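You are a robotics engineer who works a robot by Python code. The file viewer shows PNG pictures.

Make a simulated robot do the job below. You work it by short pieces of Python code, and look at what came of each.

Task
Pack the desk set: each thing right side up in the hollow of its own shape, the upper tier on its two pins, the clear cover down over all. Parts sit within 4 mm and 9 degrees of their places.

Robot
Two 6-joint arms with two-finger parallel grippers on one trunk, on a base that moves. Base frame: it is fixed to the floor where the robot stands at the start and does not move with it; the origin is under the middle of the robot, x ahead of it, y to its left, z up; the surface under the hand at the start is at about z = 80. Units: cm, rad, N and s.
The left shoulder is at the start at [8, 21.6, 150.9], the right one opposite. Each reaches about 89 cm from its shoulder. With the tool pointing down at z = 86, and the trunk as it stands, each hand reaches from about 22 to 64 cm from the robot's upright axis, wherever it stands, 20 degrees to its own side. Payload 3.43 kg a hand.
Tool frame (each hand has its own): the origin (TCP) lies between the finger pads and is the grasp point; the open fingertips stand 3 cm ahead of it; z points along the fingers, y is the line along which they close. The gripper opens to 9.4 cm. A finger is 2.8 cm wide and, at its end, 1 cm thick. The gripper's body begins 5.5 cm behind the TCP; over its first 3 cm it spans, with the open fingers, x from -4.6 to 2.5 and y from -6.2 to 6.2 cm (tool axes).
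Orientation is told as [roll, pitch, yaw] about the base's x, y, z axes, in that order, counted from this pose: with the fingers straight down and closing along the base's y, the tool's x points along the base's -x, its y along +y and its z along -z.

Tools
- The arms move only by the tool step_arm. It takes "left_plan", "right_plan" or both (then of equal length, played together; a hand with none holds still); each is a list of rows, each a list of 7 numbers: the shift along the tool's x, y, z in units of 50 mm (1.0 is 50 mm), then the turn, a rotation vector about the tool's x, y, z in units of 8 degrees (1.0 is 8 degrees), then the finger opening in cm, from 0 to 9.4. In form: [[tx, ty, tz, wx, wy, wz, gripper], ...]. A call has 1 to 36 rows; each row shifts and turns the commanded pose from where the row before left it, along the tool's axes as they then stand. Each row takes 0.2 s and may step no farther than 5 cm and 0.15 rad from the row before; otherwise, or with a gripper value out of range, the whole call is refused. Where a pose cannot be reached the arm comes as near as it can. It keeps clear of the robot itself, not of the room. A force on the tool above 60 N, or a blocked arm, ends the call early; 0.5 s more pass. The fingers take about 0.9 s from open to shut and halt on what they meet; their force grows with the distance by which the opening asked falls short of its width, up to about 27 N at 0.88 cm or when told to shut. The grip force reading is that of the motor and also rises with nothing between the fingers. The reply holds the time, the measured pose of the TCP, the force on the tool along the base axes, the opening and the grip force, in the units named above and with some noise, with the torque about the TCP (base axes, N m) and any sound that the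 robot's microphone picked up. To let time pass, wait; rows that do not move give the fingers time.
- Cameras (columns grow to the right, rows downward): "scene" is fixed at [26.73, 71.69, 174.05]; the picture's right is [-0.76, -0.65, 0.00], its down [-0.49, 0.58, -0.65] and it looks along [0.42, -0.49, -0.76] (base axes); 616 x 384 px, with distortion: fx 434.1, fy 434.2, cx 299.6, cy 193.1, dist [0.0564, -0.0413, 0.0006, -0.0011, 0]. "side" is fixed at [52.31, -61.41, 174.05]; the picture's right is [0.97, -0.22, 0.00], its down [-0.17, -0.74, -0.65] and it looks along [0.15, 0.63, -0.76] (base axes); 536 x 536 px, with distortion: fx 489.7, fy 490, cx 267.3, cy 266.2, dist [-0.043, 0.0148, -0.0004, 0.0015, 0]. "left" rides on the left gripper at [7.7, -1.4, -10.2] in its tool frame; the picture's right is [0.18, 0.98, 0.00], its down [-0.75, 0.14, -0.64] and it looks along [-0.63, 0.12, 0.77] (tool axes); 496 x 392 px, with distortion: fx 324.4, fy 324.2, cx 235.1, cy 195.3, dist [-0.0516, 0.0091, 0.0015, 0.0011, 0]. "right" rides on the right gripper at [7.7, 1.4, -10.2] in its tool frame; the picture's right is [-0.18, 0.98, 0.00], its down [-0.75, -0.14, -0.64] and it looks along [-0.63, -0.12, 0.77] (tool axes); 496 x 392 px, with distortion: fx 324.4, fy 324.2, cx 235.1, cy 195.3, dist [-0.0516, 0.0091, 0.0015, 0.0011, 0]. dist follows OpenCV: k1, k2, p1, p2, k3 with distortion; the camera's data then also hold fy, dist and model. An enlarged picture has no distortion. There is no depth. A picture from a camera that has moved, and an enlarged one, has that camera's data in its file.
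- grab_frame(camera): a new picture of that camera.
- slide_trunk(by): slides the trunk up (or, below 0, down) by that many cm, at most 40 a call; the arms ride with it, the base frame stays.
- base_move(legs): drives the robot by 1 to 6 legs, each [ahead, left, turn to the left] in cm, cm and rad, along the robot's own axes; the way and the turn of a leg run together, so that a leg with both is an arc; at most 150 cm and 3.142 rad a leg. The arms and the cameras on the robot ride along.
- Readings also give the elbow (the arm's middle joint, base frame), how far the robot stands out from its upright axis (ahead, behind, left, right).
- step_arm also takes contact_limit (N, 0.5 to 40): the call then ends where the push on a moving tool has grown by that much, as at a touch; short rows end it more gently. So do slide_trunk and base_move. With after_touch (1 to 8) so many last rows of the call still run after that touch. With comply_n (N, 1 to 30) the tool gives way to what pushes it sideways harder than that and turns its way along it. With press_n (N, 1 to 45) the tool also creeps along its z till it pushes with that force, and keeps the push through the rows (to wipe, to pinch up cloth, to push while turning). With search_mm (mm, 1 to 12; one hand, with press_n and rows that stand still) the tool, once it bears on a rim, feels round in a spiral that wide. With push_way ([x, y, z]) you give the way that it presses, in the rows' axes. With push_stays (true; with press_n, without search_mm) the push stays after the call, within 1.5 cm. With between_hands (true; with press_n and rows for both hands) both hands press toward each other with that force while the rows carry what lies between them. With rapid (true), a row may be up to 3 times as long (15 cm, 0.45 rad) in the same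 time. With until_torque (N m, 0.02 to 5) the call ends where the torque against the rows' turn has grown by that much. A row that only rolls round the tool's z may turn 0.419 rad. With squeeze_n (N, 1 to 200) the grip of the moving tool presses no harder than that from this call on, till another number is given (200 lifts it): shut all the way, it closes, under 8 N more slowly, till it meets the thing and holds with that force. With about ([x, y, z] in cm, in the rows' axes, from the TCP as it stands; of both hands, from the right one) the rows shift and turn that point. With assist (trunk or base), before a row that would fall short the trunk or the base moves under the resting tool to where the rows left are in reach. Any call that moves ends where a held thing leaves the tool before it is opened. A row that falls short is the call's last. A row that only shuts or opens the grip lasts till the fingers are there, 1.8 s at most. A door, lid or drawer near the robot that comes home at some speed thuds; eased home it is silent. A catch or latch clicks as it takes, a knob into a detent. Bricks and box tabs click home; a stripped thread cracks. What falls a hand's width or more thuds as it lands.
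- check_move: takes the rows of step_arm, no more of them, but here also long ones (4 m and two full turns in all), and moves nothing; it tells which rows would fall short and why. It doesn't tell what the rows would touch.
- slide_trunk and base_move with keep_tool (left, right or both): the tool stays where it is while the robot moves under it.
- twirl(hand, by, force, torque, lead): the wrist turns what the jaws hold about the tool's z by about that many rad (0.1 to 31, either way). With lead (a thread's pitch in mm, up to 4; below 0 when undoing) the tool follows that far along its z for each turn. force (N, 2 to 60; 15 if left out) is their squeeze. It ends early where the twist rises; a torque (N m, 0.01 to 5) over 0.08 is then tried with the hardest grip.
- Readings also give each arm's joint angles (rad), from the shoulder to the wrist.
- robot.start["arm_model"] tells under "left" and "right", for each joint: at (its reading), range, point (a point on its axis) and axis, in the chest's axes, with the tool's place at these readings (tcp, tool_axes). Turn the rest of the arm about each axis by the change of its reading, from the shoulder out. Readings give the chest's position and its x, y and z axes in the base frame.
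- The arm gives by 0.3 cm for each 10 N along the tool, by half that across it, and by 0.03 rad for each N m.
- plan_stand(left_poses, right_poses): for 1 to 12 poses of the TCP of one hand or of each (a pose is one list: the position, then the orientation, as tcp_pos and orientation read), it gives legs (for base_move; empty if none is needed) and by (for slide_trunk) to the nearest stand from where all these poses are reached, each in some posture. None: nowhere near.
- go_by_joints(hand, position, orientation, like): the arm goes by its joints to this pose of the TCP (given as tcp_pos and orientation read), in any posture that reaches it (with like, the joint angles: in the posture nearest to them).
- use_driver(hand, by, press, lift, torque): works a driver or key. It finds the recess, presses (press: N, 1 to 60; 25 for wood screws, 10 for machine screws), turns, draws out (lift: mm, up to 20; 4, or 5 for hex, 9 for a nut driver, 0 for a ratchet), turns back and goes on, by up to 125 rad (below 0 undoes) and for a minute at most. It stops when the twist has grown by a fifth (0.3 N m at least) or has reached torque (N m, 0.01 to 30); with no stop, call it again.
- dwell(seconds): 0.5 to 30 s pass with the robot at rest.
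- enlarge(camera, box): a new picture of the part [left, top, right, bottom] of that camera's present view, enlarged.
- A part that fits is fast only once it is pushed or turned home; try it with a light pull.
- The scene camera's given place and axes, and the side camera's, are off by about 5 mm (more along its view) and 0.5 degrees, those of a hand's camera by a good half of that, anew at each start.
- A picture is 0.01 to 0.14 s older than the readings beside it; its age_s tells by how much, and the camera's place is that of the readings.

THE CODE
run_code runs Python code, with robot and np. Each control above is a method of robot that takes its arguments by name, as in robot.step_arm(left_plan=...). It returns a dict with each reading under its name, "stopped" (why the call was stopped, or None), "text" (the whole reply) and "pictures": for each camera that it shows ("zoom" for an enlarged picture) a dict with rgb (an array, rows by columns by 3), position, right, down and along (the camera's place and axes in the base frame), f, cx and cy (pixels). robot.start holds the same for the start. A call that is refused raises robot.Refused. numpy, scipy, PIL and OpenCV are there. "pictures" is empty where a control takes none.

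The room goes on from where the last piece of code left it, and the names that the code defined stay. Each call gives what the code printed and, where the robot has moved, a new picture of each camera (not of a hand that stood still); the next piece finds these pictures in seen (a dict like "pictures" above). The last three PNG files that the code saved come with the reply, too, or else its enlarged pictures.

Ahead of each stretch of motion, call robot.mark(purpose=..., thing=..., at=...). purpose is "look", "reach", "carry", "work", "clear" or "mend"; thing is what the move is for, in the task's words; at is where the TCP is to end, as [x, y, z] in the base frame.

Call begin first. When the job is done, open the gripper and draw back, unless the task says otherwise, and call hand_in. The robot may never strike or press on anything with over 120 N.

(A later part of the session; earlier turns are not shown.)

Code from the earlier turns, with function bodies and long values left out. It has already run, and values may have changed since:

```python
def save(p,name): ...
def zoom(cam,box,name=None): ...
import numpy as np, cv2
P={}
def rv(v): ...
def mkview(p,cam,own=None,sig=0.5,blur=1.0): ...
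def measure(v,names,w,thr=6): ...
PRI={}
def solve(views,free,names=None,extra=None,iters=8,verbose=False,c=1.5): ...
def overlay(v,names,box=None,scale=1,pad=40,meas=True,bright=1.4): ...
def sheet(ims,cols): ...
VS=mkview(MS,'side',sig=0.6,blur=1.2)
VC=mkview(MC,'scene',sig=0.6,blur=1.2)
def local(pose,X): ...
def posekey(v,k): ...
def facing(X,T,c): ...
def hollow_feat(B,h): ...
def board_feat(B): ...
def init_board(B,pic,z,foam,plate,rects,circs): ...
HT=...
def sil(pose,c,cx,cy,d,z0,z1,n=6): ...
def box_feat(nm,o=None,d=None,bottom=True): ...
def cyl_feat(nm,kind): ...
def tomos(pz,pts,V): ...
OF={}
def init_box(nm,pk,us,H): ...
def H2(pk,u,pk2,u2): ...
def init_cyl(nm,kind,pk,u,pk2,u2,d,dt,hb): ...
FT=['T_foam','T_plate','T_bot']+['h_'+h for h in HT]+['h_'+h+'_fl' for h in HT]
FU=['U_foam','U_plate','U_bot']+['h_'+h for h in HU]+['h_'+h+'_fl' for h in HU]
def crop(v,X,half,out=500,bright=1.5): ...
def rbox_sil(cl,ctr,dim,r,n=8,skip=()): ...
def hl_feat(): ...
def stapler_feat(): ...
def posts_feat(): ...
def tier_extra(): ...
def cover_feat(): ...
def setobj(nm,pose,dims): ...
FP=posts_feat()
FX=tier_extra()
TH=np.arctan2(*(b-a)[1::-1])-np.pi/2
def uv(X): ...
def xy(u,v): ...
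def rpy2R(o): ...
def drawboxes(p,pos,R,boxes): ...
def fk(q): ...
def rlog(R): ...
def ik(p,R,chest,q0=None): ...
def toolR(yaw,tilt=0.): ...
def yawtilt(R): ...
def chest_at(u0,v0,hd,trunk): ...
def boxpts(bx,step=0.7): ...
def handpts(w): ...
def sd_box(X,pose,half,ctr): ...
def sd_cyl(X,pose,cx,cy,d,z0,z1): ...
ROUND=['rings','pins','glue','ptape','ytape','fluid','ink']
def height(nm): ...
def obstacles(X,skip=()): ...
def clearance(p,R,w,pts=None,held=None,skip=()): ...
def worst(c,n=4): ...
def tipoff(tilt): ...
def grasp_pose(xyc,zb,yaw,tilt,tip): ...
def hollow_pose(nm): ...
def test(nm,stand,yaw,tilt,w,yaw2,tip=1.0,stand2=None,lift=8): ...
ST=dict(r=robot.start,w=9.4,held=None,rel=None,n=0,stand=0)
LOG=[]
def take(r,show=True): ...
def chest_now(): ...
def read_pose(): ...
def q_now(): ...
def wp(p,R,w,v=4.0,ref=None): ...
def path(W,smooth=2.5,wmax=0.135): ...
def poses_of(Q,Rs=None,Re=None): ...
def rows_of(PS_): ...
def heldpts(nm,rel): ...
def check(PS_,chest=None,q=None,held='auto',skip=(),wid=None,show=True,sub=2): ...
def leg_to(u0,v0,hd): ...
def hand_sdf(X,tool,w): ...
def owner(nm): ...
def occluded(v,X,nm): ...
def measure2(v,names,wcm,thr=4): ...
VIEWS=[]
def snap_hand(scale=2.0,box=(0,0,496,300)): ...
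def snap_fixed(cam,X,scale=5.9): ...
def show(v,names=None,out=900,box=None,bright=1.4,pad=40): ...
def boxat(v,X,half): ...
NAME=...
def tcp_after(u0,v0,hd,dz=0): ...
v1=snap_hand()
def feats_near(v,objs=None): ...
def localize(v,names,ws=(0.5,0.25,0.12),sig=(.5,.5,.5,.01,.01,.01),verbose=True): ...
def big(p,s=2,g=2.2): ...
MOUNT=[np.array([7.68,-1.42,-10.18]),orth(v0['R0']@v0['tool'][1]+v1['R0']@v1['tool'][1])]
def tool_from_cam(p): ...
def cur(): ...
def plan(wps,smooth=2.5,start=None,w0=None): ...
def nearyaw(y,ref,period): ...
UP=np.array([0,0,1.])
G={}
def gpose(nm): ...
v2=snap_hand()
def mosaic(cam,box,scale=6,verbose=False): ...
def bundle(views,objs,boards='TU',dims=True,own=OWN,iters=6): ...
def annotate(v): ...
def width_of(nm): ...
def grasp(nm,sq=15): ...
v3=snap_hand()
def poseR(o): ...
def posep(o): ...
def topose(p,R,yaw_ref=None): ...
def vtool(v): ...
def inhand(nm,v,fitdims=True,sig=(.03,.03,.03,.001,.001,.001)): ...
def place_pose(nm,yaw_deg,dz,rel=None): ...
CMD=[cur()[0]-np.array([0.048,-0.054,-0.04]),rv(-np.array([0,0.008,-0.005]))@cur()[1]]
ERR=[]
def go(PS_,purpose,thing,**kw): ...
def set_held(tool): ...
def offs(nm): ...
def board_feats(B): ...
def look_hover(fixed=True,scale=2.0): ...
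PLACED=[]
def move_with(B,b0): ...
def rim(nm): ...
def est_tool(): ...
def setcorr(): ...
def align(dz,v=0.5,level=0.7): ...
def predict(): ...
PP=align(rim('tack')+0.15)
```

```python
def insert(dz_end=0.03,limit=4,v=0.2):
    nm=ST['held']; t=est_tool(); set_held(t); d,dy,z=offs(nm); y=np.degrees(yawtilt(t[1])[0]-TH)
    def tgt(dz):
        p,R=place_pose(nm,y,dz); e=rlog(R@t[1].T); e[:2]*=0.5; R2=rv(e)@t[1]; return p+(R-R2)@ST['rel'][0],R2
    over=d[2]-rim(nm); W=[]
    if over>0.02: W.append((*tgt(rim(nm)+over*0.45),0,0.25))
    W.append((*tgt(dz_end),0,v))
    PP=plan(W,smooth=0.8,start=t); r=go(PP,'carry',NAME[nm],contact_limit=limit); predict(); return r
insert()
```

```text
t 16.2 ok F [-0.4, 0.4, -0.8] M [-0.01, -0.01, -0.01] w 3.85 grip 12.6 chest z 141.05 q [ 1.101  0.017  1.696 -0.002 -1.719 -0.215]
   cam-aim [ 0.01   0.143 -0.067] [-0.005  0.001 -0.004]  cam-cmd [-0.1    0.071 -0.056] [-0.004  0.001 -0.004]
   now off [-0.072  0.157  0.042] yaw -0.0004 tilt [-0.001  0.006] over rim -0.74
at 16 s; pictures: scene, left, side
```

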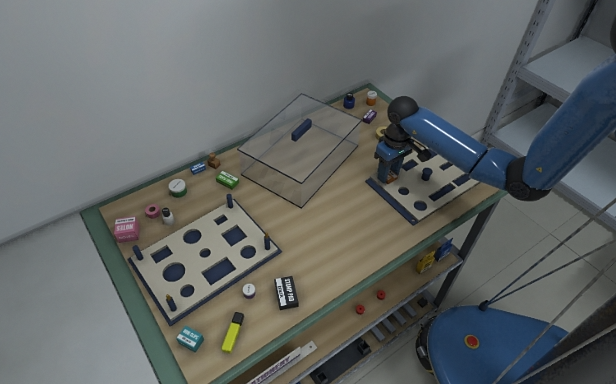

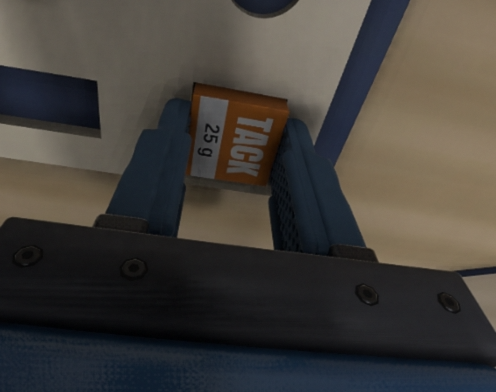

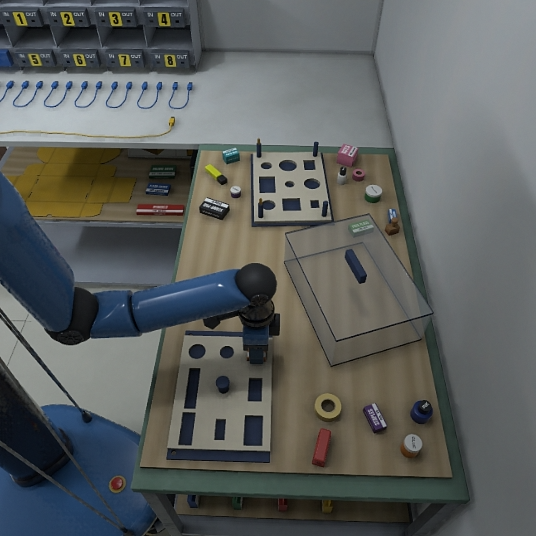

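```python
EST=[None,None]
def cam_tool(): return tool_from_cam(ST['r']['pictures']['left']) if 'left' in ST['r'].get('pictures',{}) else tool_from_cam(robot.grab_frame(camera='left')['pictures']['left'])
def cur(): return EST[0].copy(),EST[1].copy()
est_tool=cur
def setest(t): EST[0],EST[1]=t[0].copy(),t[1].copy()
def setcorr(): setest(ST['vt'])
def go(PS_,purpose,thing,**kw):
    rows=rows_of(PS_); robot.mark(purpose=purpose,thing=thing,at=[round(float(x),2) for x in PS_[-1][0]])
    r=robot.step_arm(left_plan=rows,**kw); ST['r']=r; LOG.append({k:v for k,v in r.items() if k!='pictures'})
    print('t',r['t'],'STOPPED '+str(r['stopped']) if r['stopped'] else 'ok','F',r['left_ft_force'],'M',r['left_moment'],'w',r['left_width'],'grip',r['left_grasp_force'],'chest z',r['chest position'][2],'q',q_now())
    known=('t:','left_','right_','trunk travel','robot x','stands out','chest ','left joints allow')
    for l in r['text'].split('\n'):
        if l.strip() and not l.startswith(known): print('  >',l)
    for x in rows: EST[0]=EST[0]+EST[1]@np.array(x[:3])*5; EST[1]=EST[1]@rv(np.array(x[3:6])*np.radians(8))
    p,R=cam_tool(); pr,Rr=read_pose(); ST['w']=rows[-1][6]
    print('   cam-est',(p-EST[0]).round(2),rlog(R@EST[1].T).round(3),' read-est',(pr-EST[0]).round(2))
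    if r['stopped'] or np.linalg.norm((p+pr)/2-EST[0])>0.45: setest(((p+pr)/2,R)); print('   (estimate reset to the readings)')
    return r
def snap_hand(scale=2.0,box=(0,0,496,300)):
    m=mosaic('left',list(box),scale=scale); ST['n']+=1; own='v%d'%ST['n']
    P[own]=np.zeros(6); PRI[own]=(np.zeros(6),np.array([.1,.1,.1,.002,.002,.002]))
    v=annotate(mkview(m,'left',own,sig=0.5,blur=1.0)); v['mask']=cv2.dilate((m['rgb'].max(2)==0).astype(np.uint8),np.ones((21,21),np.uint8))>0
    # start the view's own correction at the present estimate
    t=cur(); R=MOUNT[1]@t[1].T; o=t[0]+t[1]@MOUNT[0]; P[own][:3]=v['R0']@(o-v['o0']); P[own][3:]=rlog(R@v['R0'].T)
    VIEWS.append(v); return v
setest((CMD[0]+[-0.05,0.0,0.0],rv([-0.003,0.001,-0.004])@CMD[1]))
def seated(nm):
    X,hy,B=hollow_pose(nm); v=snap_hand(); set_held(cur()); bf=[f for f in board_feats(B) if not f.startswith('h_'+nm)]
    localize(v,bf,ws=(0.2,0.08),sig=(.1,.1,.1,.003,.003,.003),verbose=False); t=vtool(v); v['tool']=t; set_held(t); setest(t); print('by grasp',*offs(nm))
    k='o_'+nm; PRI[k]=(P[k].copy(),np.array([.1,.1,.02,.1,.02,.02]))
    for w in (0.15,0.07): measure2(v,OF[nm],w); solve([v],{k:[0,1,3,4,5] if nm in ROUND else None},names=OF[nm])
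    PRI.pop(k); d,dy,z=offs(nm); print('hand cam',d,round(dy,4),z); save(show(v,out=760),'a.png'); return d
def release(extra=1.2):
    nm=ST['held']; t=cur(); w=min(9.4,ST['r']['left_width']+extra)
    X,hy,B=hollow_pose(nm); o=P['o_'+nm]; o[3]=X[2]; o[4:]=0
    r=go([(*t,0),(*t,w)],'clear',NAME[nm]); PLACED.append(nm); ST['held']=None; ST['rel']=None
def reach(nm,via=(),up=4.0,hov=4.0,run=True,smooth=2.5):
    p0,Rs=cur(); p,R=gpose(nm); w=G[nm]['w']; W=[]
    if up: W.append((p0+UP*up,Rs,ST['w'],2.5))
    for x in via: W.append((np.array(x[0],float),x[1],w,4.4))
    W+=[(p+UP*(hov+1.5),R,w,4.4),(p+UP*hov,R,w,2.5)]
    PP=plan(W,smooth); q,best,mm,e=check(PP)
    ok=e<0.05 and mm[0]>0.0 and all(v[0]>0.6 or v[1]<=2 for v in best.values())
    if run:
        assert ok; go(PP,'reach',NAME[nm])
    return PP
def look_pick(nm):
    v=snap_hand(); others=[n for n in OF if n!=nm]; k='o_'+nm; o0=P[k].copy()
    localize(v,feats_near(v),ws=(0.3,0.15,0.08),sig=(.1,.1,.1,.002,.002,.002)); t=vtool(v); print('vis-est',t[0]-cur()[0],rlog(t[1]@cur()[1].T),'own',P[v['own']]); v['tool']=t
    for w in (0.15,0.08): measure2(v,OF[nm],w); solve([v],{k:[0,1] if nm in ROUND else [0,1,2]},names=OF[nm])
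    print('thing vs map',(P[k]-o0)[:3],'pts',sum(len(v['meas'][f][0]) for f in OF[nm])); setest(t); save(show(v,out=760),'b.png'); return v
d=seated('tack')
assert d[2]<0.25
release()
G['stapler']=dict(yaw=75,tilt=0,tip=1.0,w=3.9)
reach('stapler')
v=look_pick('stapler')
```

```text
by grasp [0.006 0.046 0.073] -0.0004828408792967309 [-0.002  0.007]
hand cam [0.011 0.033 0.067] 0.0003 [-0.004  0.01 ]
t 16.9 ok F [-0.2, -0.1, 0.7] M [0.01, 0.03, 0.0] w 5.0 grip 0.0 chest z 141.06 q [ 1.098  0.014  1.7   -0.009 -1.712 -0.211]
   cam-est [0.12 0.01 0.02] [ 0.004 -0.003 -0.003]  read-est [ 0.14  0.14 -0.02]
rows 15, ik err 0.00, joint margin 0.16 (j4,row 4), max dq/row 0.18 | fing:U 0.32@1, fing:tack 0.58@1, fing:table 1.51@1, fing:stapler 2.41@15, fing:ytape 4.14@10, fing:knob 5.32@2, body:knob 6.93@1
t 20.2 ok F [-0.1, 0.0, 0.1] M [0.04, -0.01, -0.02] w 4.03 grip 0.0 chest z 141.05 q [ 0.635  0.41   1.278 -0.007 -1.686  1.559]
   cam-est [ 0.19 -0.11 -0.12] [ 0.004 -0.007 -0.002]  read-est [ 0.15  0.07 -0.08]
n 337 median |r| 0.33 frac>3 0.033 it 3
vis-est [ 0.072 -0.058 -0.111] [ 0.006 -0.006  0.   ] own [ 0.099 -0.007 -0.004  0.002 -0.003  0.001]
thing vs map [-0.     0.     0.006] pts 48
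at 20 s; pictures: scene, left, side, a.png, b.png
```

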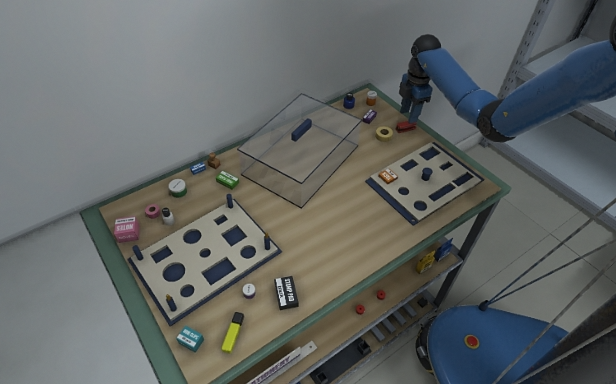

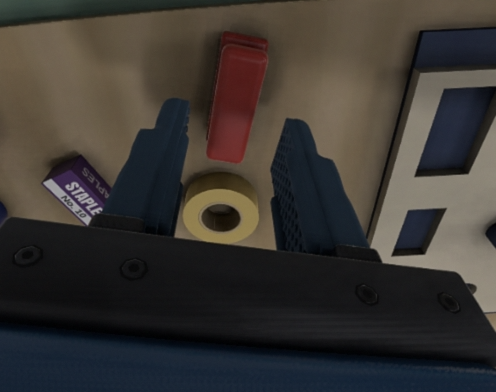

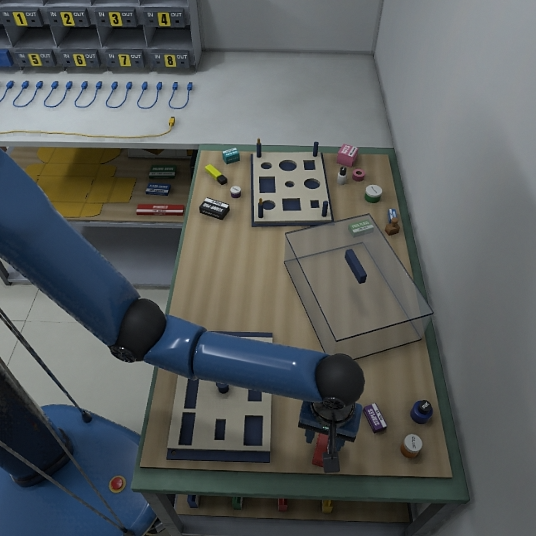

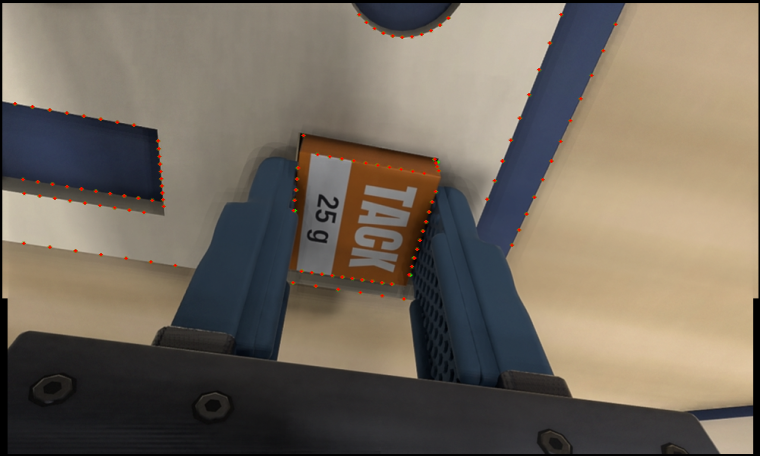

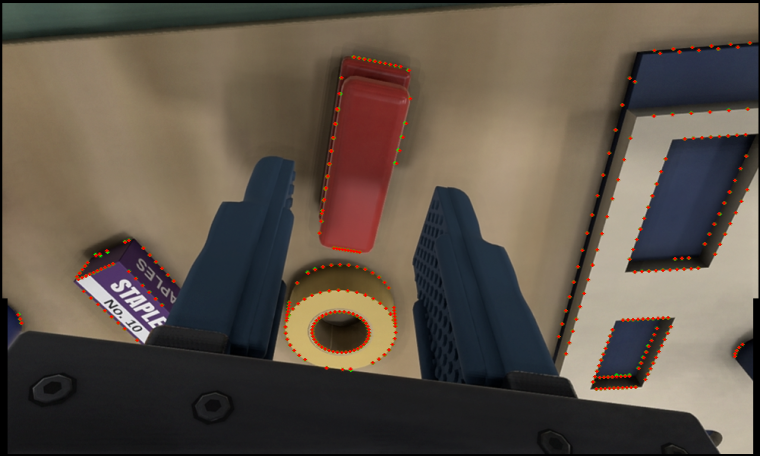

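```python
nm='stapler'
vv_=[VS,VC,v1,v2,v3,v]
PRI['d_stapler']=(np.array([6.38,2.38,2.68,0.5,6.27,2.29,1.0,0.05,0.14,0.4]),np.array([.02,.02,.1,.1,.1,.1,.1,.1,.1,.1]))
for w in (0.1,0.07):
    for u in (v1,v2,v3,v): measure2(u,OF[nm],w)
    for u in (VS,VC): measure(u,OF[nm],3,thr=4)
    sd=solve(vv_,{'o_'+nm:[0,1,2],'d_'+nm:None},names=OF[nm],verbose=True)
print(P['o_'+nm],P['d_'+nm],sd)
X=posep(P['o_'+nm])+UP
save(sheet([show(u,OF[nm],out=500,box=boxat(u,X,4.5),bright=1.8) for u in (VS,VC,v)],3),'a.png')
grasp(nm)
vg=snap_hand(); inhand(nm,vg,fitdims=False,sig=(.1,.1,.1,.002,.002,.002)); setest(vtool(vg)); save(show(vg,out=1000,bright=1.8),'b.png')
```

```text
n 175 median |r| 0.29 frac>3 0.029 it 7
n 175 median |r| 0.3 frac>3 0.04 it 7
[ 69.49  -32.156   1.062  80.996   0.      0.   ] [6.372 2.324 2.741 0.5   6.273 2.291 1.012 0.062 0.153 0.527] {'o_stapler': array([0.006, 0.006, 0.002]), 'd_stapler': array([0.015, 0.013, 0.027, 0.1  , 0.025, 0.014, 0.099, 0.01 , 0.019, 0.052])}
rows 5, ik err 0.00, joint margin 0.33 (j4,row 1), max dq/row 0.05 | fing:stapler 0.76@3, fing:table 1.00@5, fing:ytape 4.33@5, fing:U 6.13@5, body:stapler 6.76@5, fing:staples 7.31@5, body:ytape 8.07@5
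t 22.8 ok F [0.7, 0.2, -0.1] M [0.01, -0.01, -0.02] w 2.13 grip 12.9 chest z 141.06 q [ 0.639  0.422  1.14   0.002 -1.564  1.555]
   cam-est [ 0.13 -0.05 -0.09] [-0.002  0.002 -0.005]  read-est [0.12 0.26 0.1 ]
cam - aim [0. 0. 0.] [-0.  0.  0.] expected width 2.32
n 77 median |r| 0.29 frac>3 0.0 it 3
n 30 median |r| 1.24 frac>3 0.0 it 5
own [ 0.008  0.105 -0.076  0.001 -0.005  0.002] moved [0.002 0.023 0.013] dims [6.372 2.324 2.741 0.5   6.273 2.291 1.012 0.062 0.153 0.527] was [6.372 2.324 2.741 0.5   6.273 2.291 1.012 0.062 0.153 0.527] rel [0.016 0.061 4.045] yaw rel 0.0139
at 23 s; pictures: scene, left, side, a.png, b.png
```

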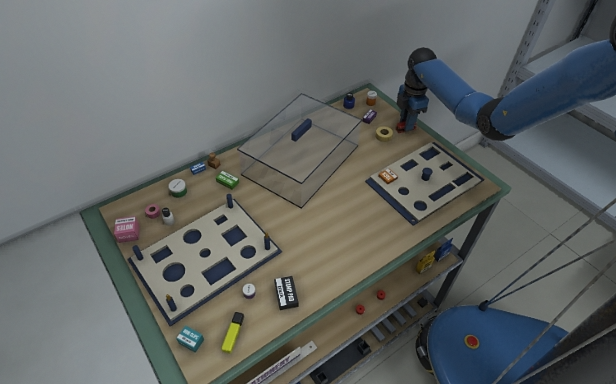

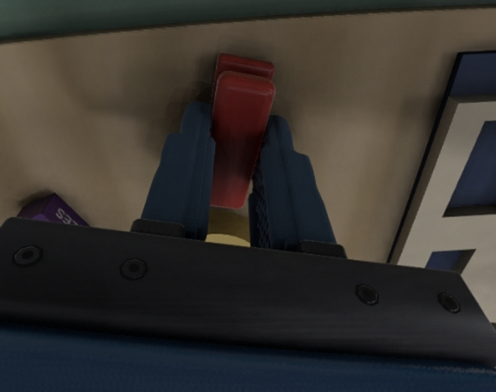

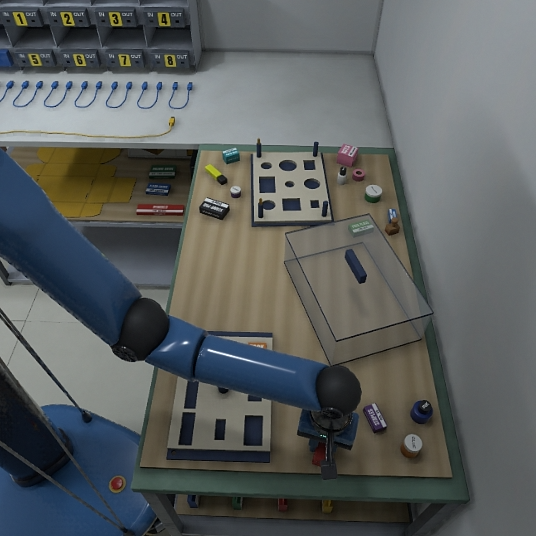

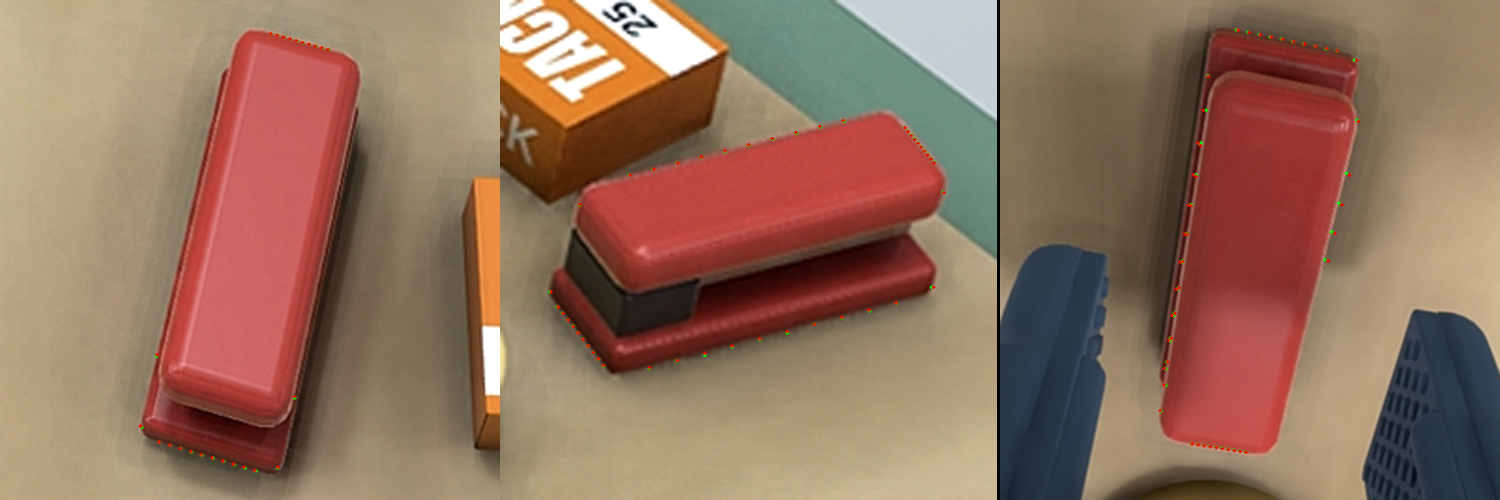

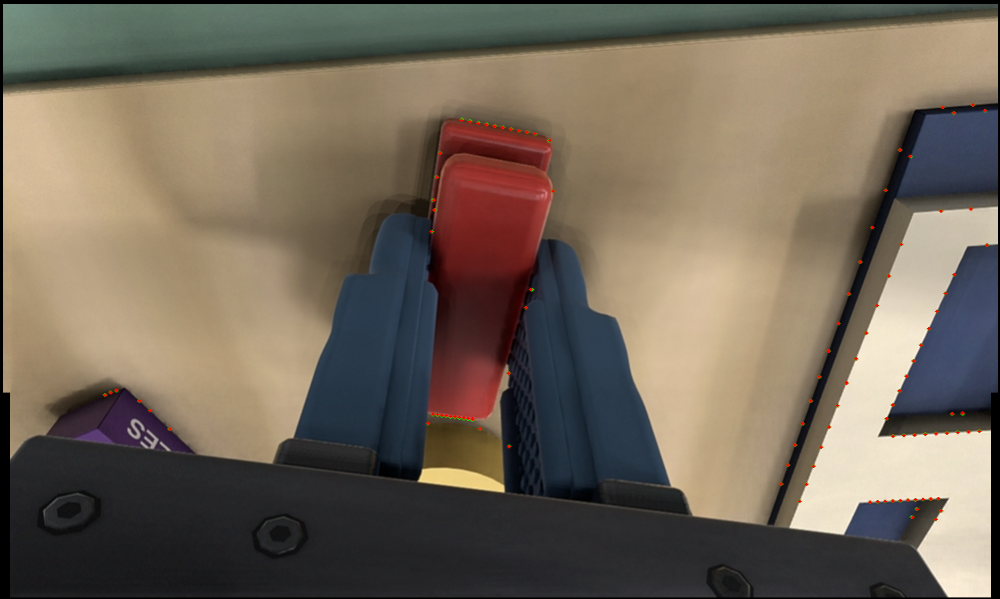

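```python
t=vtool(vg); o=P['o_stapler']
def center_in_hand(nm,t,y0=0.02):
    o=P['o_'+nm]; ey=t[1][:,1]; o[:2]-=ey[:2]*((posep(o)-t[0])@ey-y0)
    if nm not in ROUND and not G[nm].get('free'): o[2]=nearyaw(yawtilt(t[1])[0],o[2],np.pi/2)
center_in_hand(nm,t)
pz=zoom('left',[150,40,340,230]); vz=annotate(mkview(pz,'left',vg['own']))
fc=snap_fixed('scene',posep(o)+UP); fs=snap_fixed('side',posep(o)+UP)
save(sheet([overlay(vz,OF[nm],scale=-750,meas=False,bright=2.2,pad=30),overlay(fc,OF[nm],scale=-750,meas=False,bright=1.8,pad=20)],2),'a.png')
save(overlay(fs,OF[nm],scale=-600,meas=False,bright=1.8,pad=20),'b.png')
```

```text
at 23 s; pictures: a.png, b.png
```

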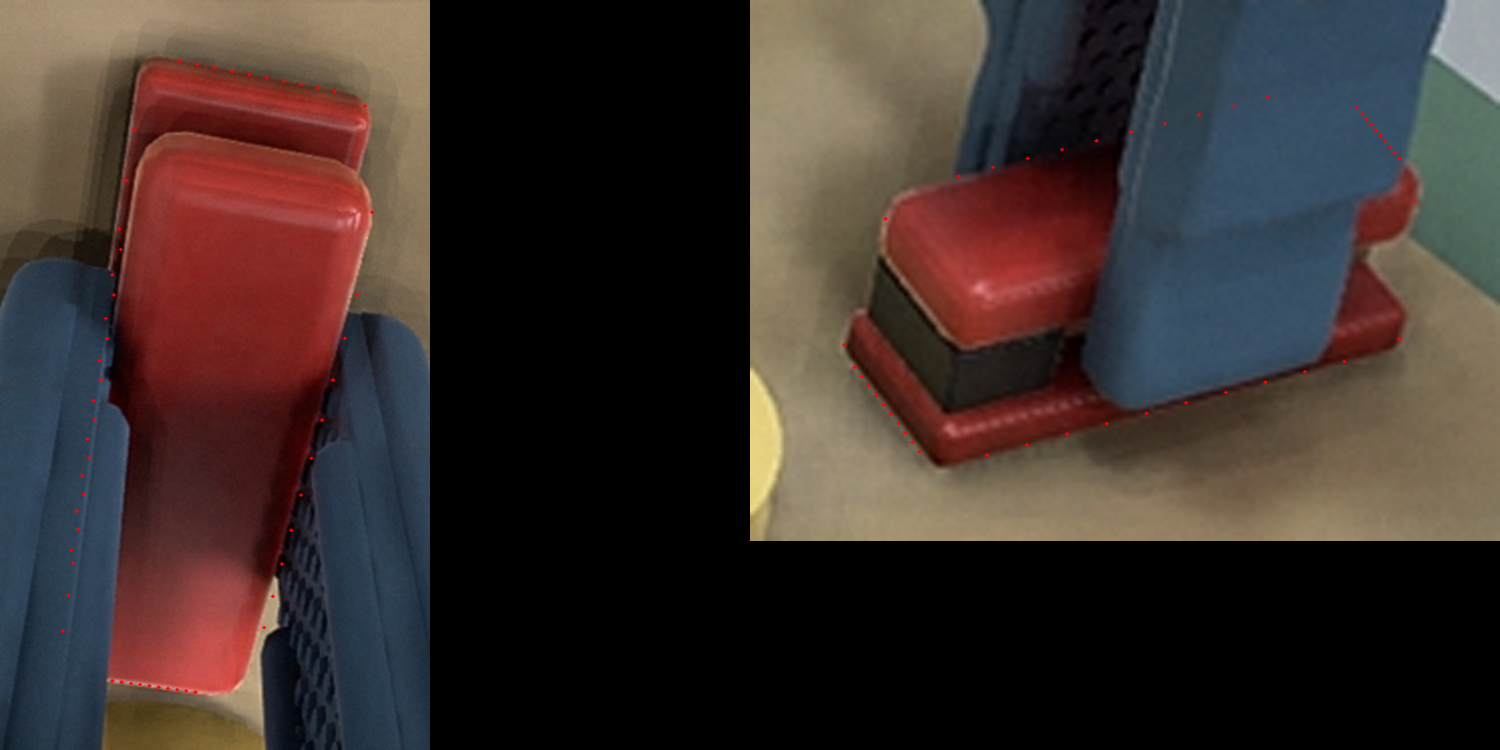

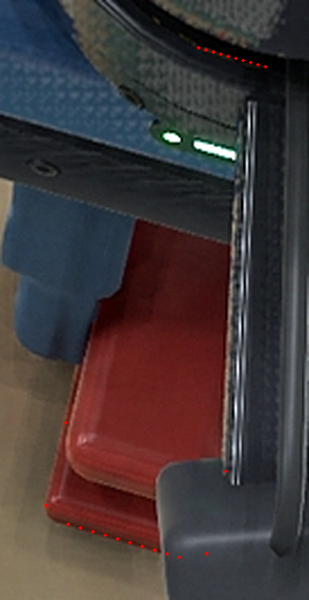

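```python
P['d_stapler'][[1,5,9,2]]=[2.38,2.16,0.33,2.66]
PRI['d_stapler']=(P['d_stapler'].copy(),np.array([.005,.005,.05,.1,.1,.01,.1,.1,.05,.1]))
vg['w']=vz['w']=fc['w']=fs['w']=2.25
for w in (0.08,0.05):
    for u in (vz,fc,fs): measure2(u,OF[nm],w if u is vz else 0.1)
    PRI['o_'+nm]=(o.copy(),np.array([.05,.05,.01,1,1,1])); sd=solve([vz,fc,fs],{'o_'+nm:[0,1,2],'d_'+nm:None},names=OF[nm],verbose=True); PRI.pop('o_'+nm)
def setrel(nm,t):
    o=P['o_'+nm]; ST['held']=nm; ST['rel']=(t[1].T@(posep(o)-t[0]),t[1].T@poseR(o)); print('rel',ST['rel'][0],'yaw rel',round(nearyaw(o[2]-yawtilt(t[1])[0],0,np.pi/2),4))
print(P['d_'+nm]); setrel(nm,t); center_in_hand(nm,t); setrel(nm,t)
def carry(yaw2,via=(),up=4.5,over=0.5,pre=3.0,run=True,smooth=2.5):
    nm=ST['held']; p0,Rs=cur(); p,R=place_pose(nm,yaw2,rim(nm)+over); W=[]
    if up: W.append((p0+UP*up,Rs,0,2.5))
    for x in via: W.append((np.array(x[0],float),x[1],0,4.2))
    W+=[(p+UP*pre,R,0,4.2),(p,R,0,1.3)]
    PP=plan(W,smooth); q,best,mm,e=check(PP); B=hollow_pose(nm)[2]
    ok=e<0.05 and mm[0]>0.0 and all(v[0]>0.45 or v[1]<=2 or k=='held:'+B for k,v in best.items())
    if run:
        assert ok; go(PP,'carry',NAME[nm])
    return PP
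carry(90)
vs=look_hover(); setcorr()
```

```text
n 63 median |r| 0.27 frac>3 0.095 it 7
n 64 median |r| 0.3 frac>3 0.094 it 7
[6.372 2.38  2.635 0.5   6.317 2.162 1.012 0.071 0.181 0.333]
rel [0.031 0.026 4.045] yaw rel 0.0058
rel [0.031 0.02  4.045] yaw rel 0.0
rows 13, ik err 0.00, joint margin 0.14 (j4,row 8), max dq/row 0.17 | held:table 0.19@1, held:U 0.50@13, fing:table 1.22@1, fing:U 1.53@13, held:ytape 2.43@1, fing:ytape 4.19@1, held:knob 4.55@9
t 25.9 ok F [-0.7, 0.4, -0.2] M [-0.03, -0.01, -0.01] w 2.13 grip 13.4 chest z 141.05 q [ 0.506 -0.314  2.054  0.01  -1.74   1.955]
   cam-est [-0.03  0.04 -0.  ] [-0.008  0.001  0.001]  read-est [ 0.02  0.17 -0.17]
board moved [ 0.004 -0.011 -0.   ] own [ 0.021 -0.028  0.002 -0.001 -0.001  0.001]
by grasp   [-0.073 -0.03   1.261] 0.003870292914572193 [-0.     0.008]
hand cam   [-0.106 -0.045  1.263] 0.030174231421450592 [0.001 0.01 ]
n 47 median |r| 0.52 frac>3 0.064 it 7
all cams   [-0.077 -0.02   1.231] 0.012886577109655128 [-0.007  0.003] sd [0.01  0.01  0.003 0.012 0.006 0.005] [21, 0, 26]
at 26 s; pictures: scene, left, side, a.png, b.png
```

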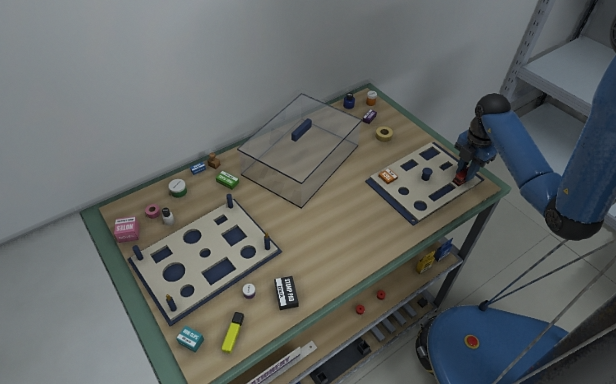

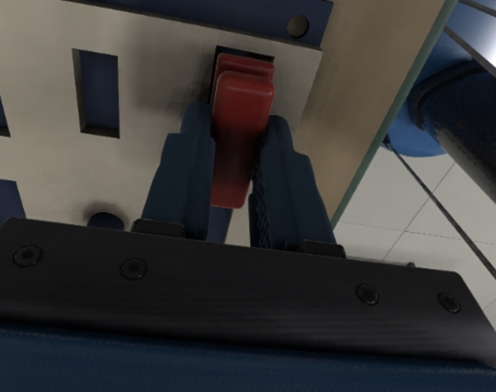

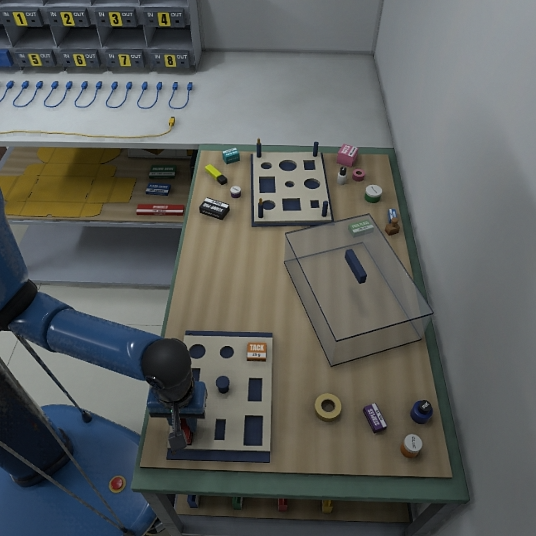

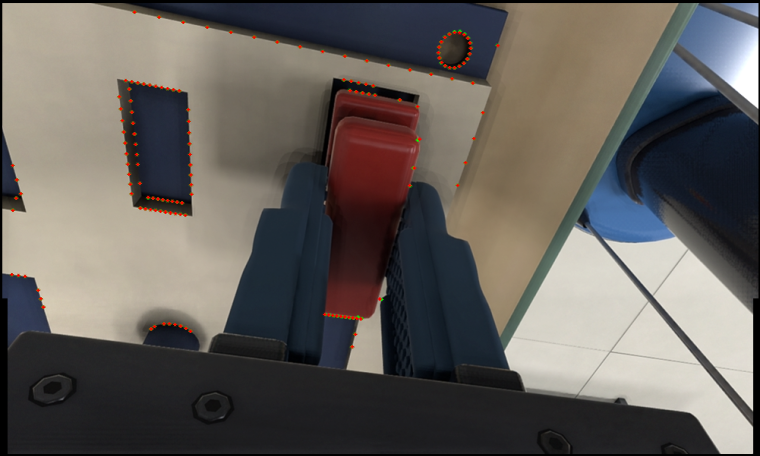

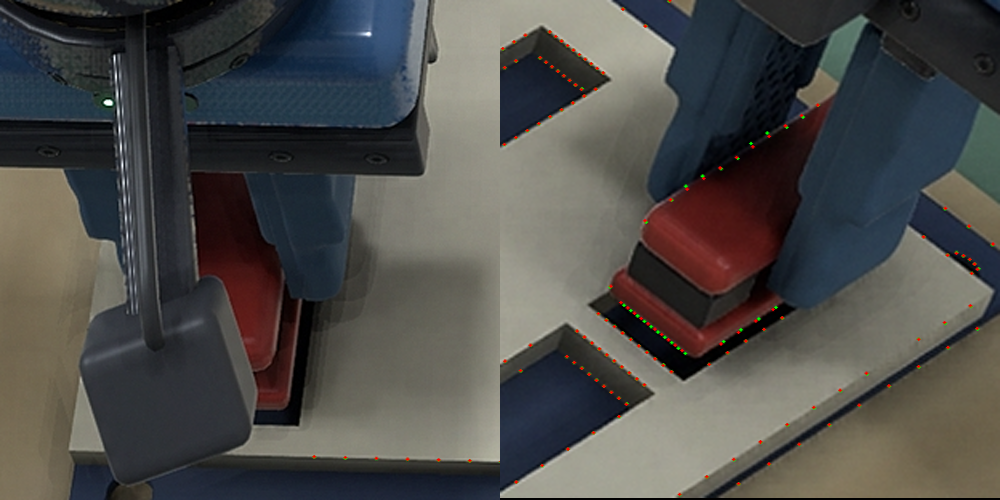

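```python
o=P['o_stapler']; o[2]-=0.005; o[3]+=0.02; o[4:]*=0.5; setrel('stapler',cur())
insert()
d=seated('stapler')
```

```text
rel [0.021 0.024 4.055] yaw rel 0.004
t 27.5 ok F [-0.2, -0.3, -0.9] M [0.02, 0.0, -0.02] w 2.13 grip 12.9 chest z 141.05 q [ 0.506 -0.312  2.016  0.01  -1.705  1.946]
   cam-est [ 0.08 -0.1   0.12] [ 0.001 -0.001 -0.003]  read-est [0.02 0.14 0.07]
   now off [ 0.   -0.    0.03] yaw 0.0000 tilt [-0.002  0.001] over rim -0.76
by grasp [ 0.021 -0.079  0.101] -0.001552798753542195 [-0.001 -0.   ]
hand cam [ 0.023 -0.022  0.036] -0.0072 [-0.     0.032]
at 27 s; pictures: scene, left, side, a.png
```

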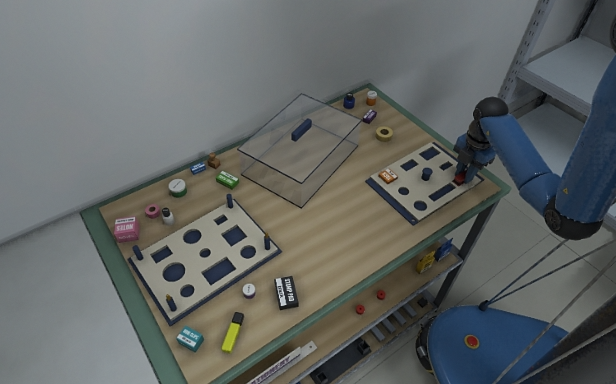

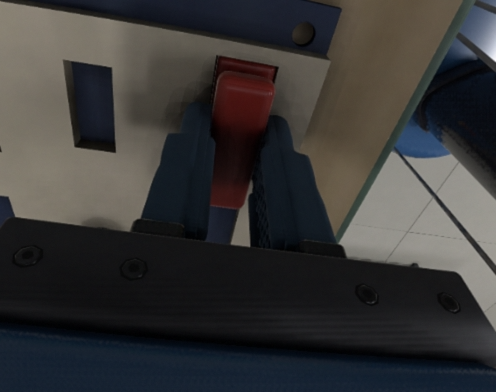

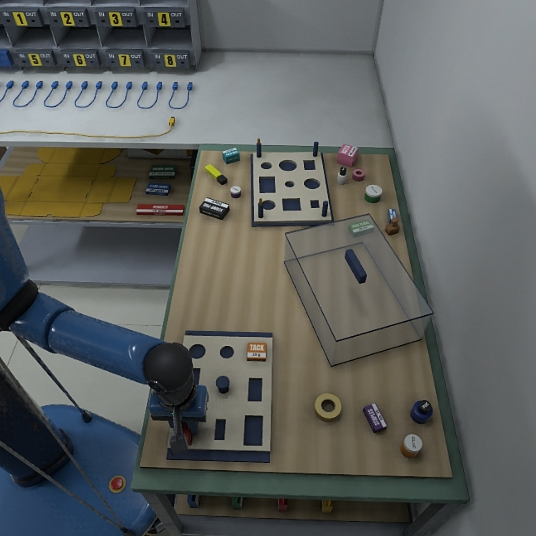

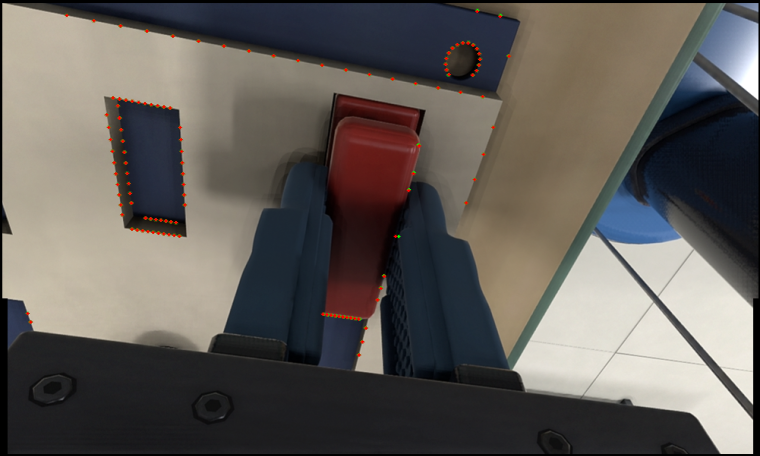

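```python
release()
G['staples']=dict(yaw=21,tilt=15,tip=0.85,w=6.6)
reach('staples',up=4.5)
v=look_pick('staples')
```

```text
t 28.2 ok F [0.8, -1.0, 0.0] M [0.01, 0.0, -0.01] w 3.33 grip 0.1 chest z 141.06 q [ 0.506 -0.311  2.016  0.01  -1.705  1.946]
   cam-est [ 0.1  -0.02  0.02] [-0.    -0.002 -0.001]  read-est [ 0.04  0.21 -0.03]
rows 15, ik err 0.00, joint margin 0.13 (j4,row 5), max dq/row 0.16 | fing:stapler 0.44@1, fing:U 0.51@1, fing:table 1.69@1, fing:glue 2.71@15, fing:staples 3.13@15, fing:ytape 4.17@11, fing:knob 4.42@6
t 31.5 ok F [-0.5, -0.2, 0.3] M [0.02, 0.01, 0.0] w 6.55 grip 0.0 chest z 141.05 q [ 0.733  0.567  1.004 -0.136 -1.349  0.534]
   cam-est [ 0.02 -0.04 -0.12] [0.004 0.005 0.004]  read-est [ 0.14  0.1  -0.02]
n 154 median |r| 0.71 frac>3 0.019 it 7
vis-est [ 0.07   0.019 -0.079] [0.005 0.007 0.004] own [ 0.023  0.092  0.031 -0.001 -0.001 -0.001]
thing vs map [-0.006 -0.001  0.001] pts 60
at 32 s; pictures: scene, left, side, b.png
```

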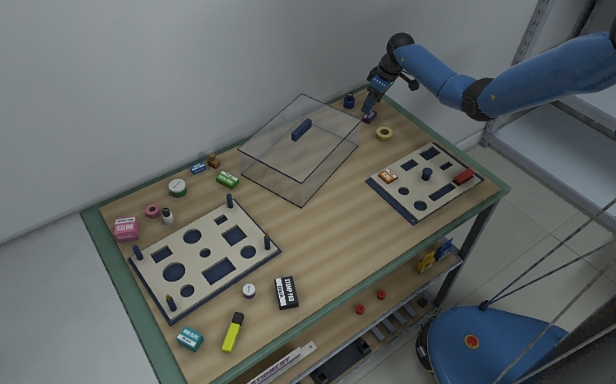

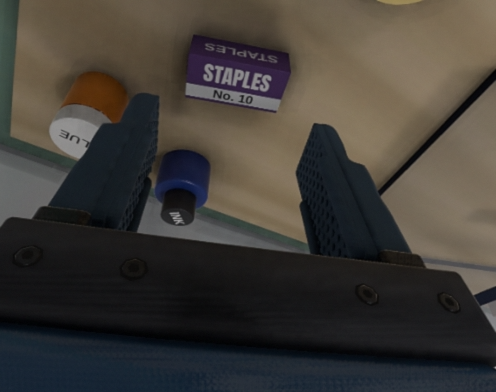

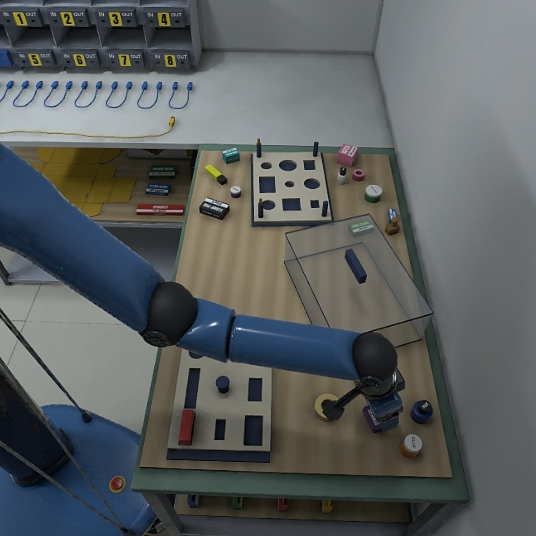

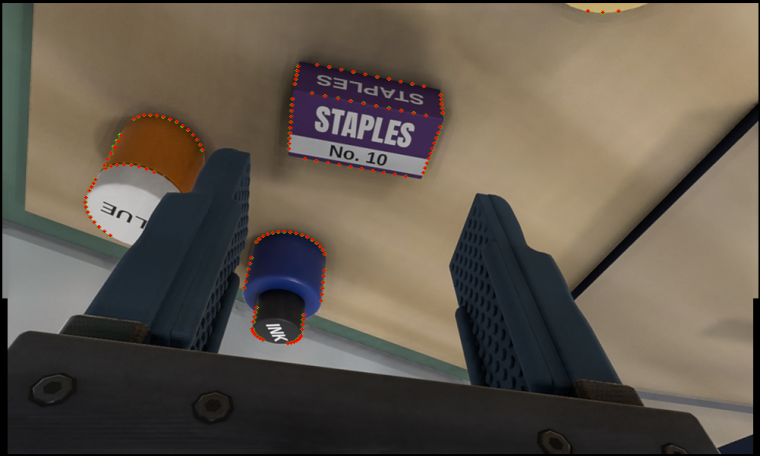

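```python
def localize(v,names,ws=(0.25,0.12,0.08),sig=(.06,.06,.06,.002,.002,.002),verbose=True,trust=0.6):
    k=v['own']; m=P[k].copy(); m[:3]*=trust; m[3:]*=0.15
    if 'prior' in v: m=v['prior']
    v['prior']=m; PRI[k]=(m,np.array(sig)); P[k][:]=m
    for w in ws:
        measure2(v,names,w); sd=solve([v],{k:None},names=names,verbose=verbose and w==ws[-1]); v['tool']=vtool(v)
    return sd
def inhand(nm,fitdims=True,y0=0.02):
    v=snap_hand(); others=[n for n in OF if n!=nm]; v['w']=max(v['w'],width_of(nm)-0.05)
    localize(v,feats_near(v,others),ws=(0.15,0.08),sig=(.04,.04,.04,.002,.002,.002),trust=0.8); t=vtool(v); print('vis-est',t[0]-cur()[0],rlog(t[1]@cur()[1].T)); setest(t)
    k='o_'+nm; o=P[k]; old=o.copy(); ey=t[1][:,1]; o[:2]-=ey[:2]*((posep(o)-t[0])@ey-y0)
    d0=P['d_'+nm].copy(); PRI['d_'+nm]=(d0,np.full(len(d0),0.02)); PRI.pop(k,None)
    for w in (0.2,0.1,0.06):
        measure2(v,OF[nm],w); fr={k:[0,1] if nm in ROUND else [0,1,2]}
        if fitdims and w<0.2: fr['d_'+nm]=None
        sd=solve([v],fr,names=OF[nm],verbose=w<0.07)
    print('moved',(o-old)[:3],'dims',P['d_'+nm],'was',d0,'sd',sd[k]); setrel(nm,t); ST['vg']=v; ST['rel0']=ST['rel']
    save(show(v,out=900,bright=1.6),'a.png'); return v
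def look_hover(fixed=True,scale=2.0):
    nm=ST['held']; X,hy,B=hollow_pose(nm); v=snap_hand(scale); set_held(cur()); bf=board_feats(B); vs=[v]; k='o_'+nm
    if fixed:
        for cam in ('side','scene'): vs.append(snap_fixed(cam,X+UP))
    for u in vs: u['w']=max(u['w'],ST['vg']['w'])
    b0=P[B].copy(); PRI[B]=(b0,np.array([.05,.05,.003,1,1,1])); m=P[v['own']]*[.5,.5,.5,.1,.1,.1]; P[v['own']][:]=m; PRI[v['own']]=(m.copy(),np.array([.1,.1,.1,.003,.003,.003]))
    for w in (0.25,0.12,0.07):
        for u in vs: measure2(u,bf,w if u is v else max(w,0.12))
        sd=solve(vs,{B:[0,1,2],v['own']:None},names=bf); t=vtool(v); set_held(t)
        for u in vs: u['tool']=t
    PRI.pop(B); move_with(B,b0)
    print('board moved',(P[B]-b0)[:3],'vis-est',t[0]-cur()[0],rlog(t[1]@cur()[1].T),'own',P[v['own']],'pts',sum(len(v['meas'][f][0]) for f in bf)); setest(t); print('by grasp  ',*offs(nm))
    o0=P[k].copy(); PRI[k]=(o0,np.array([.1,.1,.02,.03,.01,.01])); fr={k:[0,1,3,4,5] if nm in ROUND else None}
    for w in (0.12,0.07): measure2(v,OF[nm],w); sd=solve([v],fr,names=OF[nm])
    print('hand cam  ',*offs(nm)); o1=P[k].copy()
    if fixed:
        for u in vs[1:]: measure2(u,OF[nm],0.12)
        sd=solve(vs,fr,names=OF[nm]); print('all cams  ',*offs(nm),[sum(len(u['meas'][f][0]) for f in OF[nm]) for u in vs])
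    o2=P[k].copy(); PRI.pop(k); ST['ests']=(o0,o1,o2)
    save(show(v,out=900,bright=1.6),'b.png')
    if fixed: save(sheet([show(u,out=450,box=boxat(u,X+UP*1.5,5.5)) for u in vs[1:]],2),'c.png')
    spread=np.abs(np.array([o0,o1,o2])-o0).max(0); ST['agree']=spread[[0,1]].max()<0.05 and spread[2]<0.012
    P[k][:]=0.5*o0+0.2*o1+0.3*o2; setrel(nm,t); print('agree',ST['agree'],'used',*offs(nm)); return vs
def look_pick(nm):
    v=snap_hand(); k='o_'+nm; o0=P[k].copy()
    localize(v,feats_near(v),ws=(0.3,0.15,0.08),sig=(.08,.08,.08,.002,.002,.002),trust=0.5); t=vtool(v); print('vis-est',t[0]-cur()[0],rlog(t[1]@cur()[1].T),'own',P[v['own']])
    for w in (0.15,0.08): measure2(v,OF[nm],w); solve([v],{k:[0,1] if nm in ROUND else [0,1,2]},names=OF[nm])
    print('thing vs map',(P[k]-o0)[:3],'pts',sum(len(v['meas'][f][0]) for f in OF[nm])); setest(t); save(show(v,out=760),'b.png'); return v
def grasp(nm,sq=15):
    p,R=gpose(nm); w=G[nm]['w']
    PP=plan([(p,R,w,1.6)],smooth=2.0); q,best,mm,e=check(PP,skip=())
    bad={k:v for k,v in best.items() if v[0]<0.15}
    assert not bad and mm[0]>0.0 and e<0.05,bad
    r=go(PP+[(p,R,0.0)],'reach',NAME[nm],squeeze_n=sq); print('   expected width',round(width_of(nm),2))
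    assert abs(r['left_width']-width_of(nm))<0.4 and not r['stopped']
    return r
grasp('staples'); vg=inhand('staples')
carry(0,run=False);
```

```text
rows 5, ik err 0.00, joint margin 0.66 (j4,row 1), max dq/row 0.06 | fing:table 0.79@5, fing:staples 0.82@4, fing:glue 1.97@4, fing:ytape 3.63@5, fing:ink 5.63@3, body:glue 6.51@5, body:ytape 6.72@5
t 34.1 ok F [0.3, 0.1, 0.5] M [-0.01, -0.03, 0.01] w 4.94 grip 15.3 chest z 141.06 q [ 0.735  0.586  0.843 -0.136 -1.201  0.546]
   cam-est [-0.12 -0.02 -0.08] [-0.002 -0.002 -0.006]  read-est [ 0.04  0.3  -0.07]
   expected width 4.96
n 87 median |r| 0.51 frac>3 0.046 it 2
vis-est [-0.009  0.032 -0.014] [-0.004  0.001 -0.002]
n 56 median |r| 0.48 frac>3 0.107 it 2
moved [-0.053  0.039  0.002] dims [4.965 2.59  1.743] was [4.961 2.574 1.77 ] sd [0.007 0.004 0.003]
rel [0.549 0.027 4.035] yaw rel 0.0049
rows 13, ik err 0.00, joint margin 0.43 (j4,row 8), max dq/row 0.20 | held:table 0.17@1, held:U 0.50@13, fing:table 0.94@1, fing:U 1.27@13, held:ytape 2.45@5, fing:glue 2.69@1, fing:tack 3.16@13
at 34 s; pictures: scene, left, side, a.png
```

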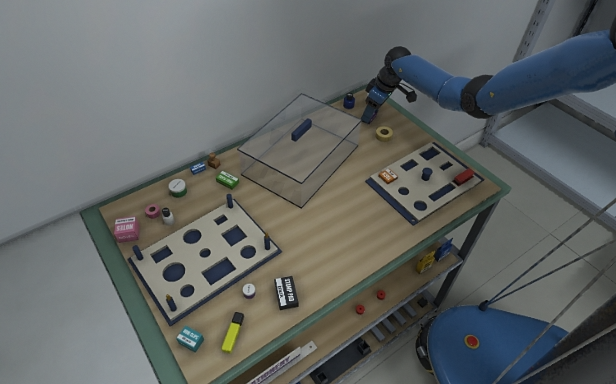

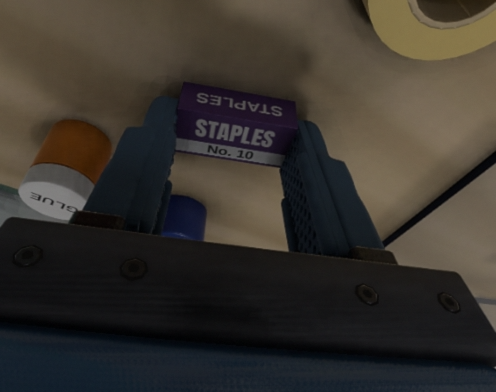

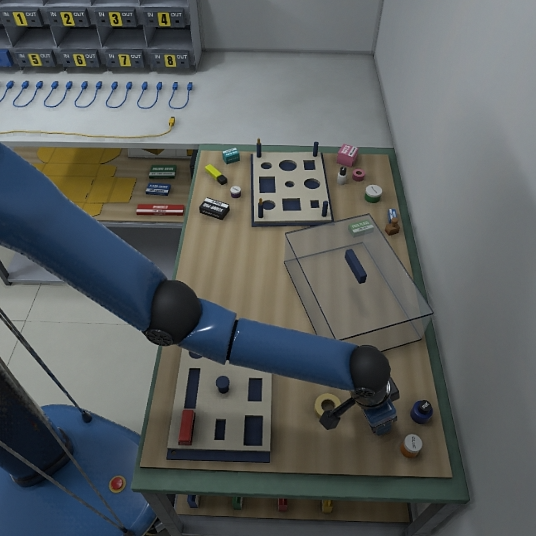

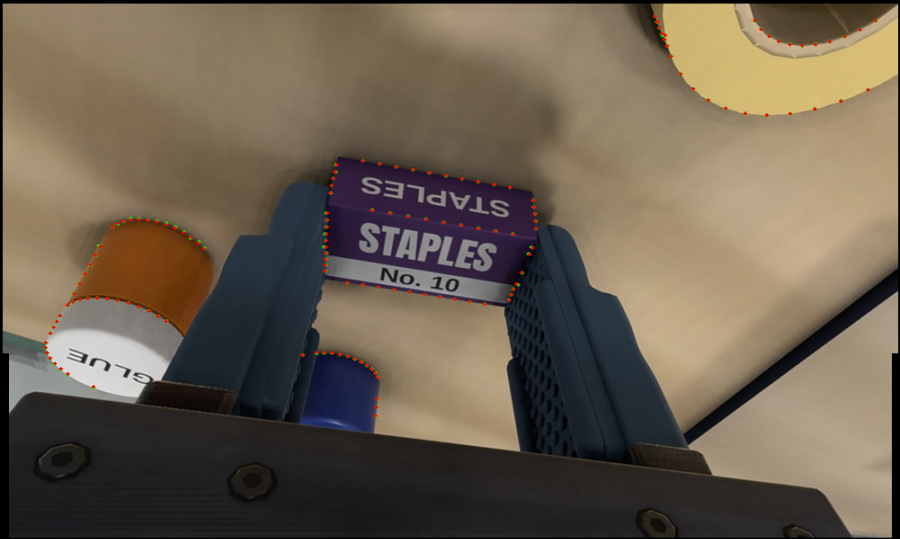

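```python
carry(0)
vs=look_hover()
```

```text
rows 13, ik err 0.00, joint margin 0.43 (j4,row 8), max dq/row 0.20 | held:table 0.17@1, held:U 0.50@13, fing:table 0.94@1, fing:U 1.27@13, held:ytape 2.45@5, fing:glue 2.69@1, fing:tack 3.16@13
t 37.0 ok F [-1.2, -0.3, 0.2] M [0.0, 0.03, 0.0] w 4.94 grip 15.6 chest z 141.06 q [ 0.859 -0.171  1.911 -0.01  -1.475  0.017]
   cam-est [-0.07  0.04 -0.18] [ 0.007 -0.007 -0.006]  read-est [-0.06  0.19 -0.04]
board moved [-0.005  0.007  0.   ] vis-est [-0.087  0.054 -0.081] [ 0.009 -0.007 -0.002] own [-0.045  0.075 -0.067 -0.    -0.004  0.001] pts 122
by grasp   [-0.075  0.064  1.207] -0.0019487274892724393 [-0.004 -0.01 ]
hand cam   [-0.074  0.067  1.213] -0.000521439605271734 [ 0.008 -0.012]
all cams   [-0.076  0.066  1.205] 0.0012514732078239277 [ 0.012 -0.012] [40, 19, 24]
rel [0.549 0.029 4.034] yaw rel 0.0061
agree True used [-0.075  0.065  1.208] -0.0007032097033432549 [ 0.003 -0.011]
at 37 s; pictures: scene, left, side, b.png, c.png
```

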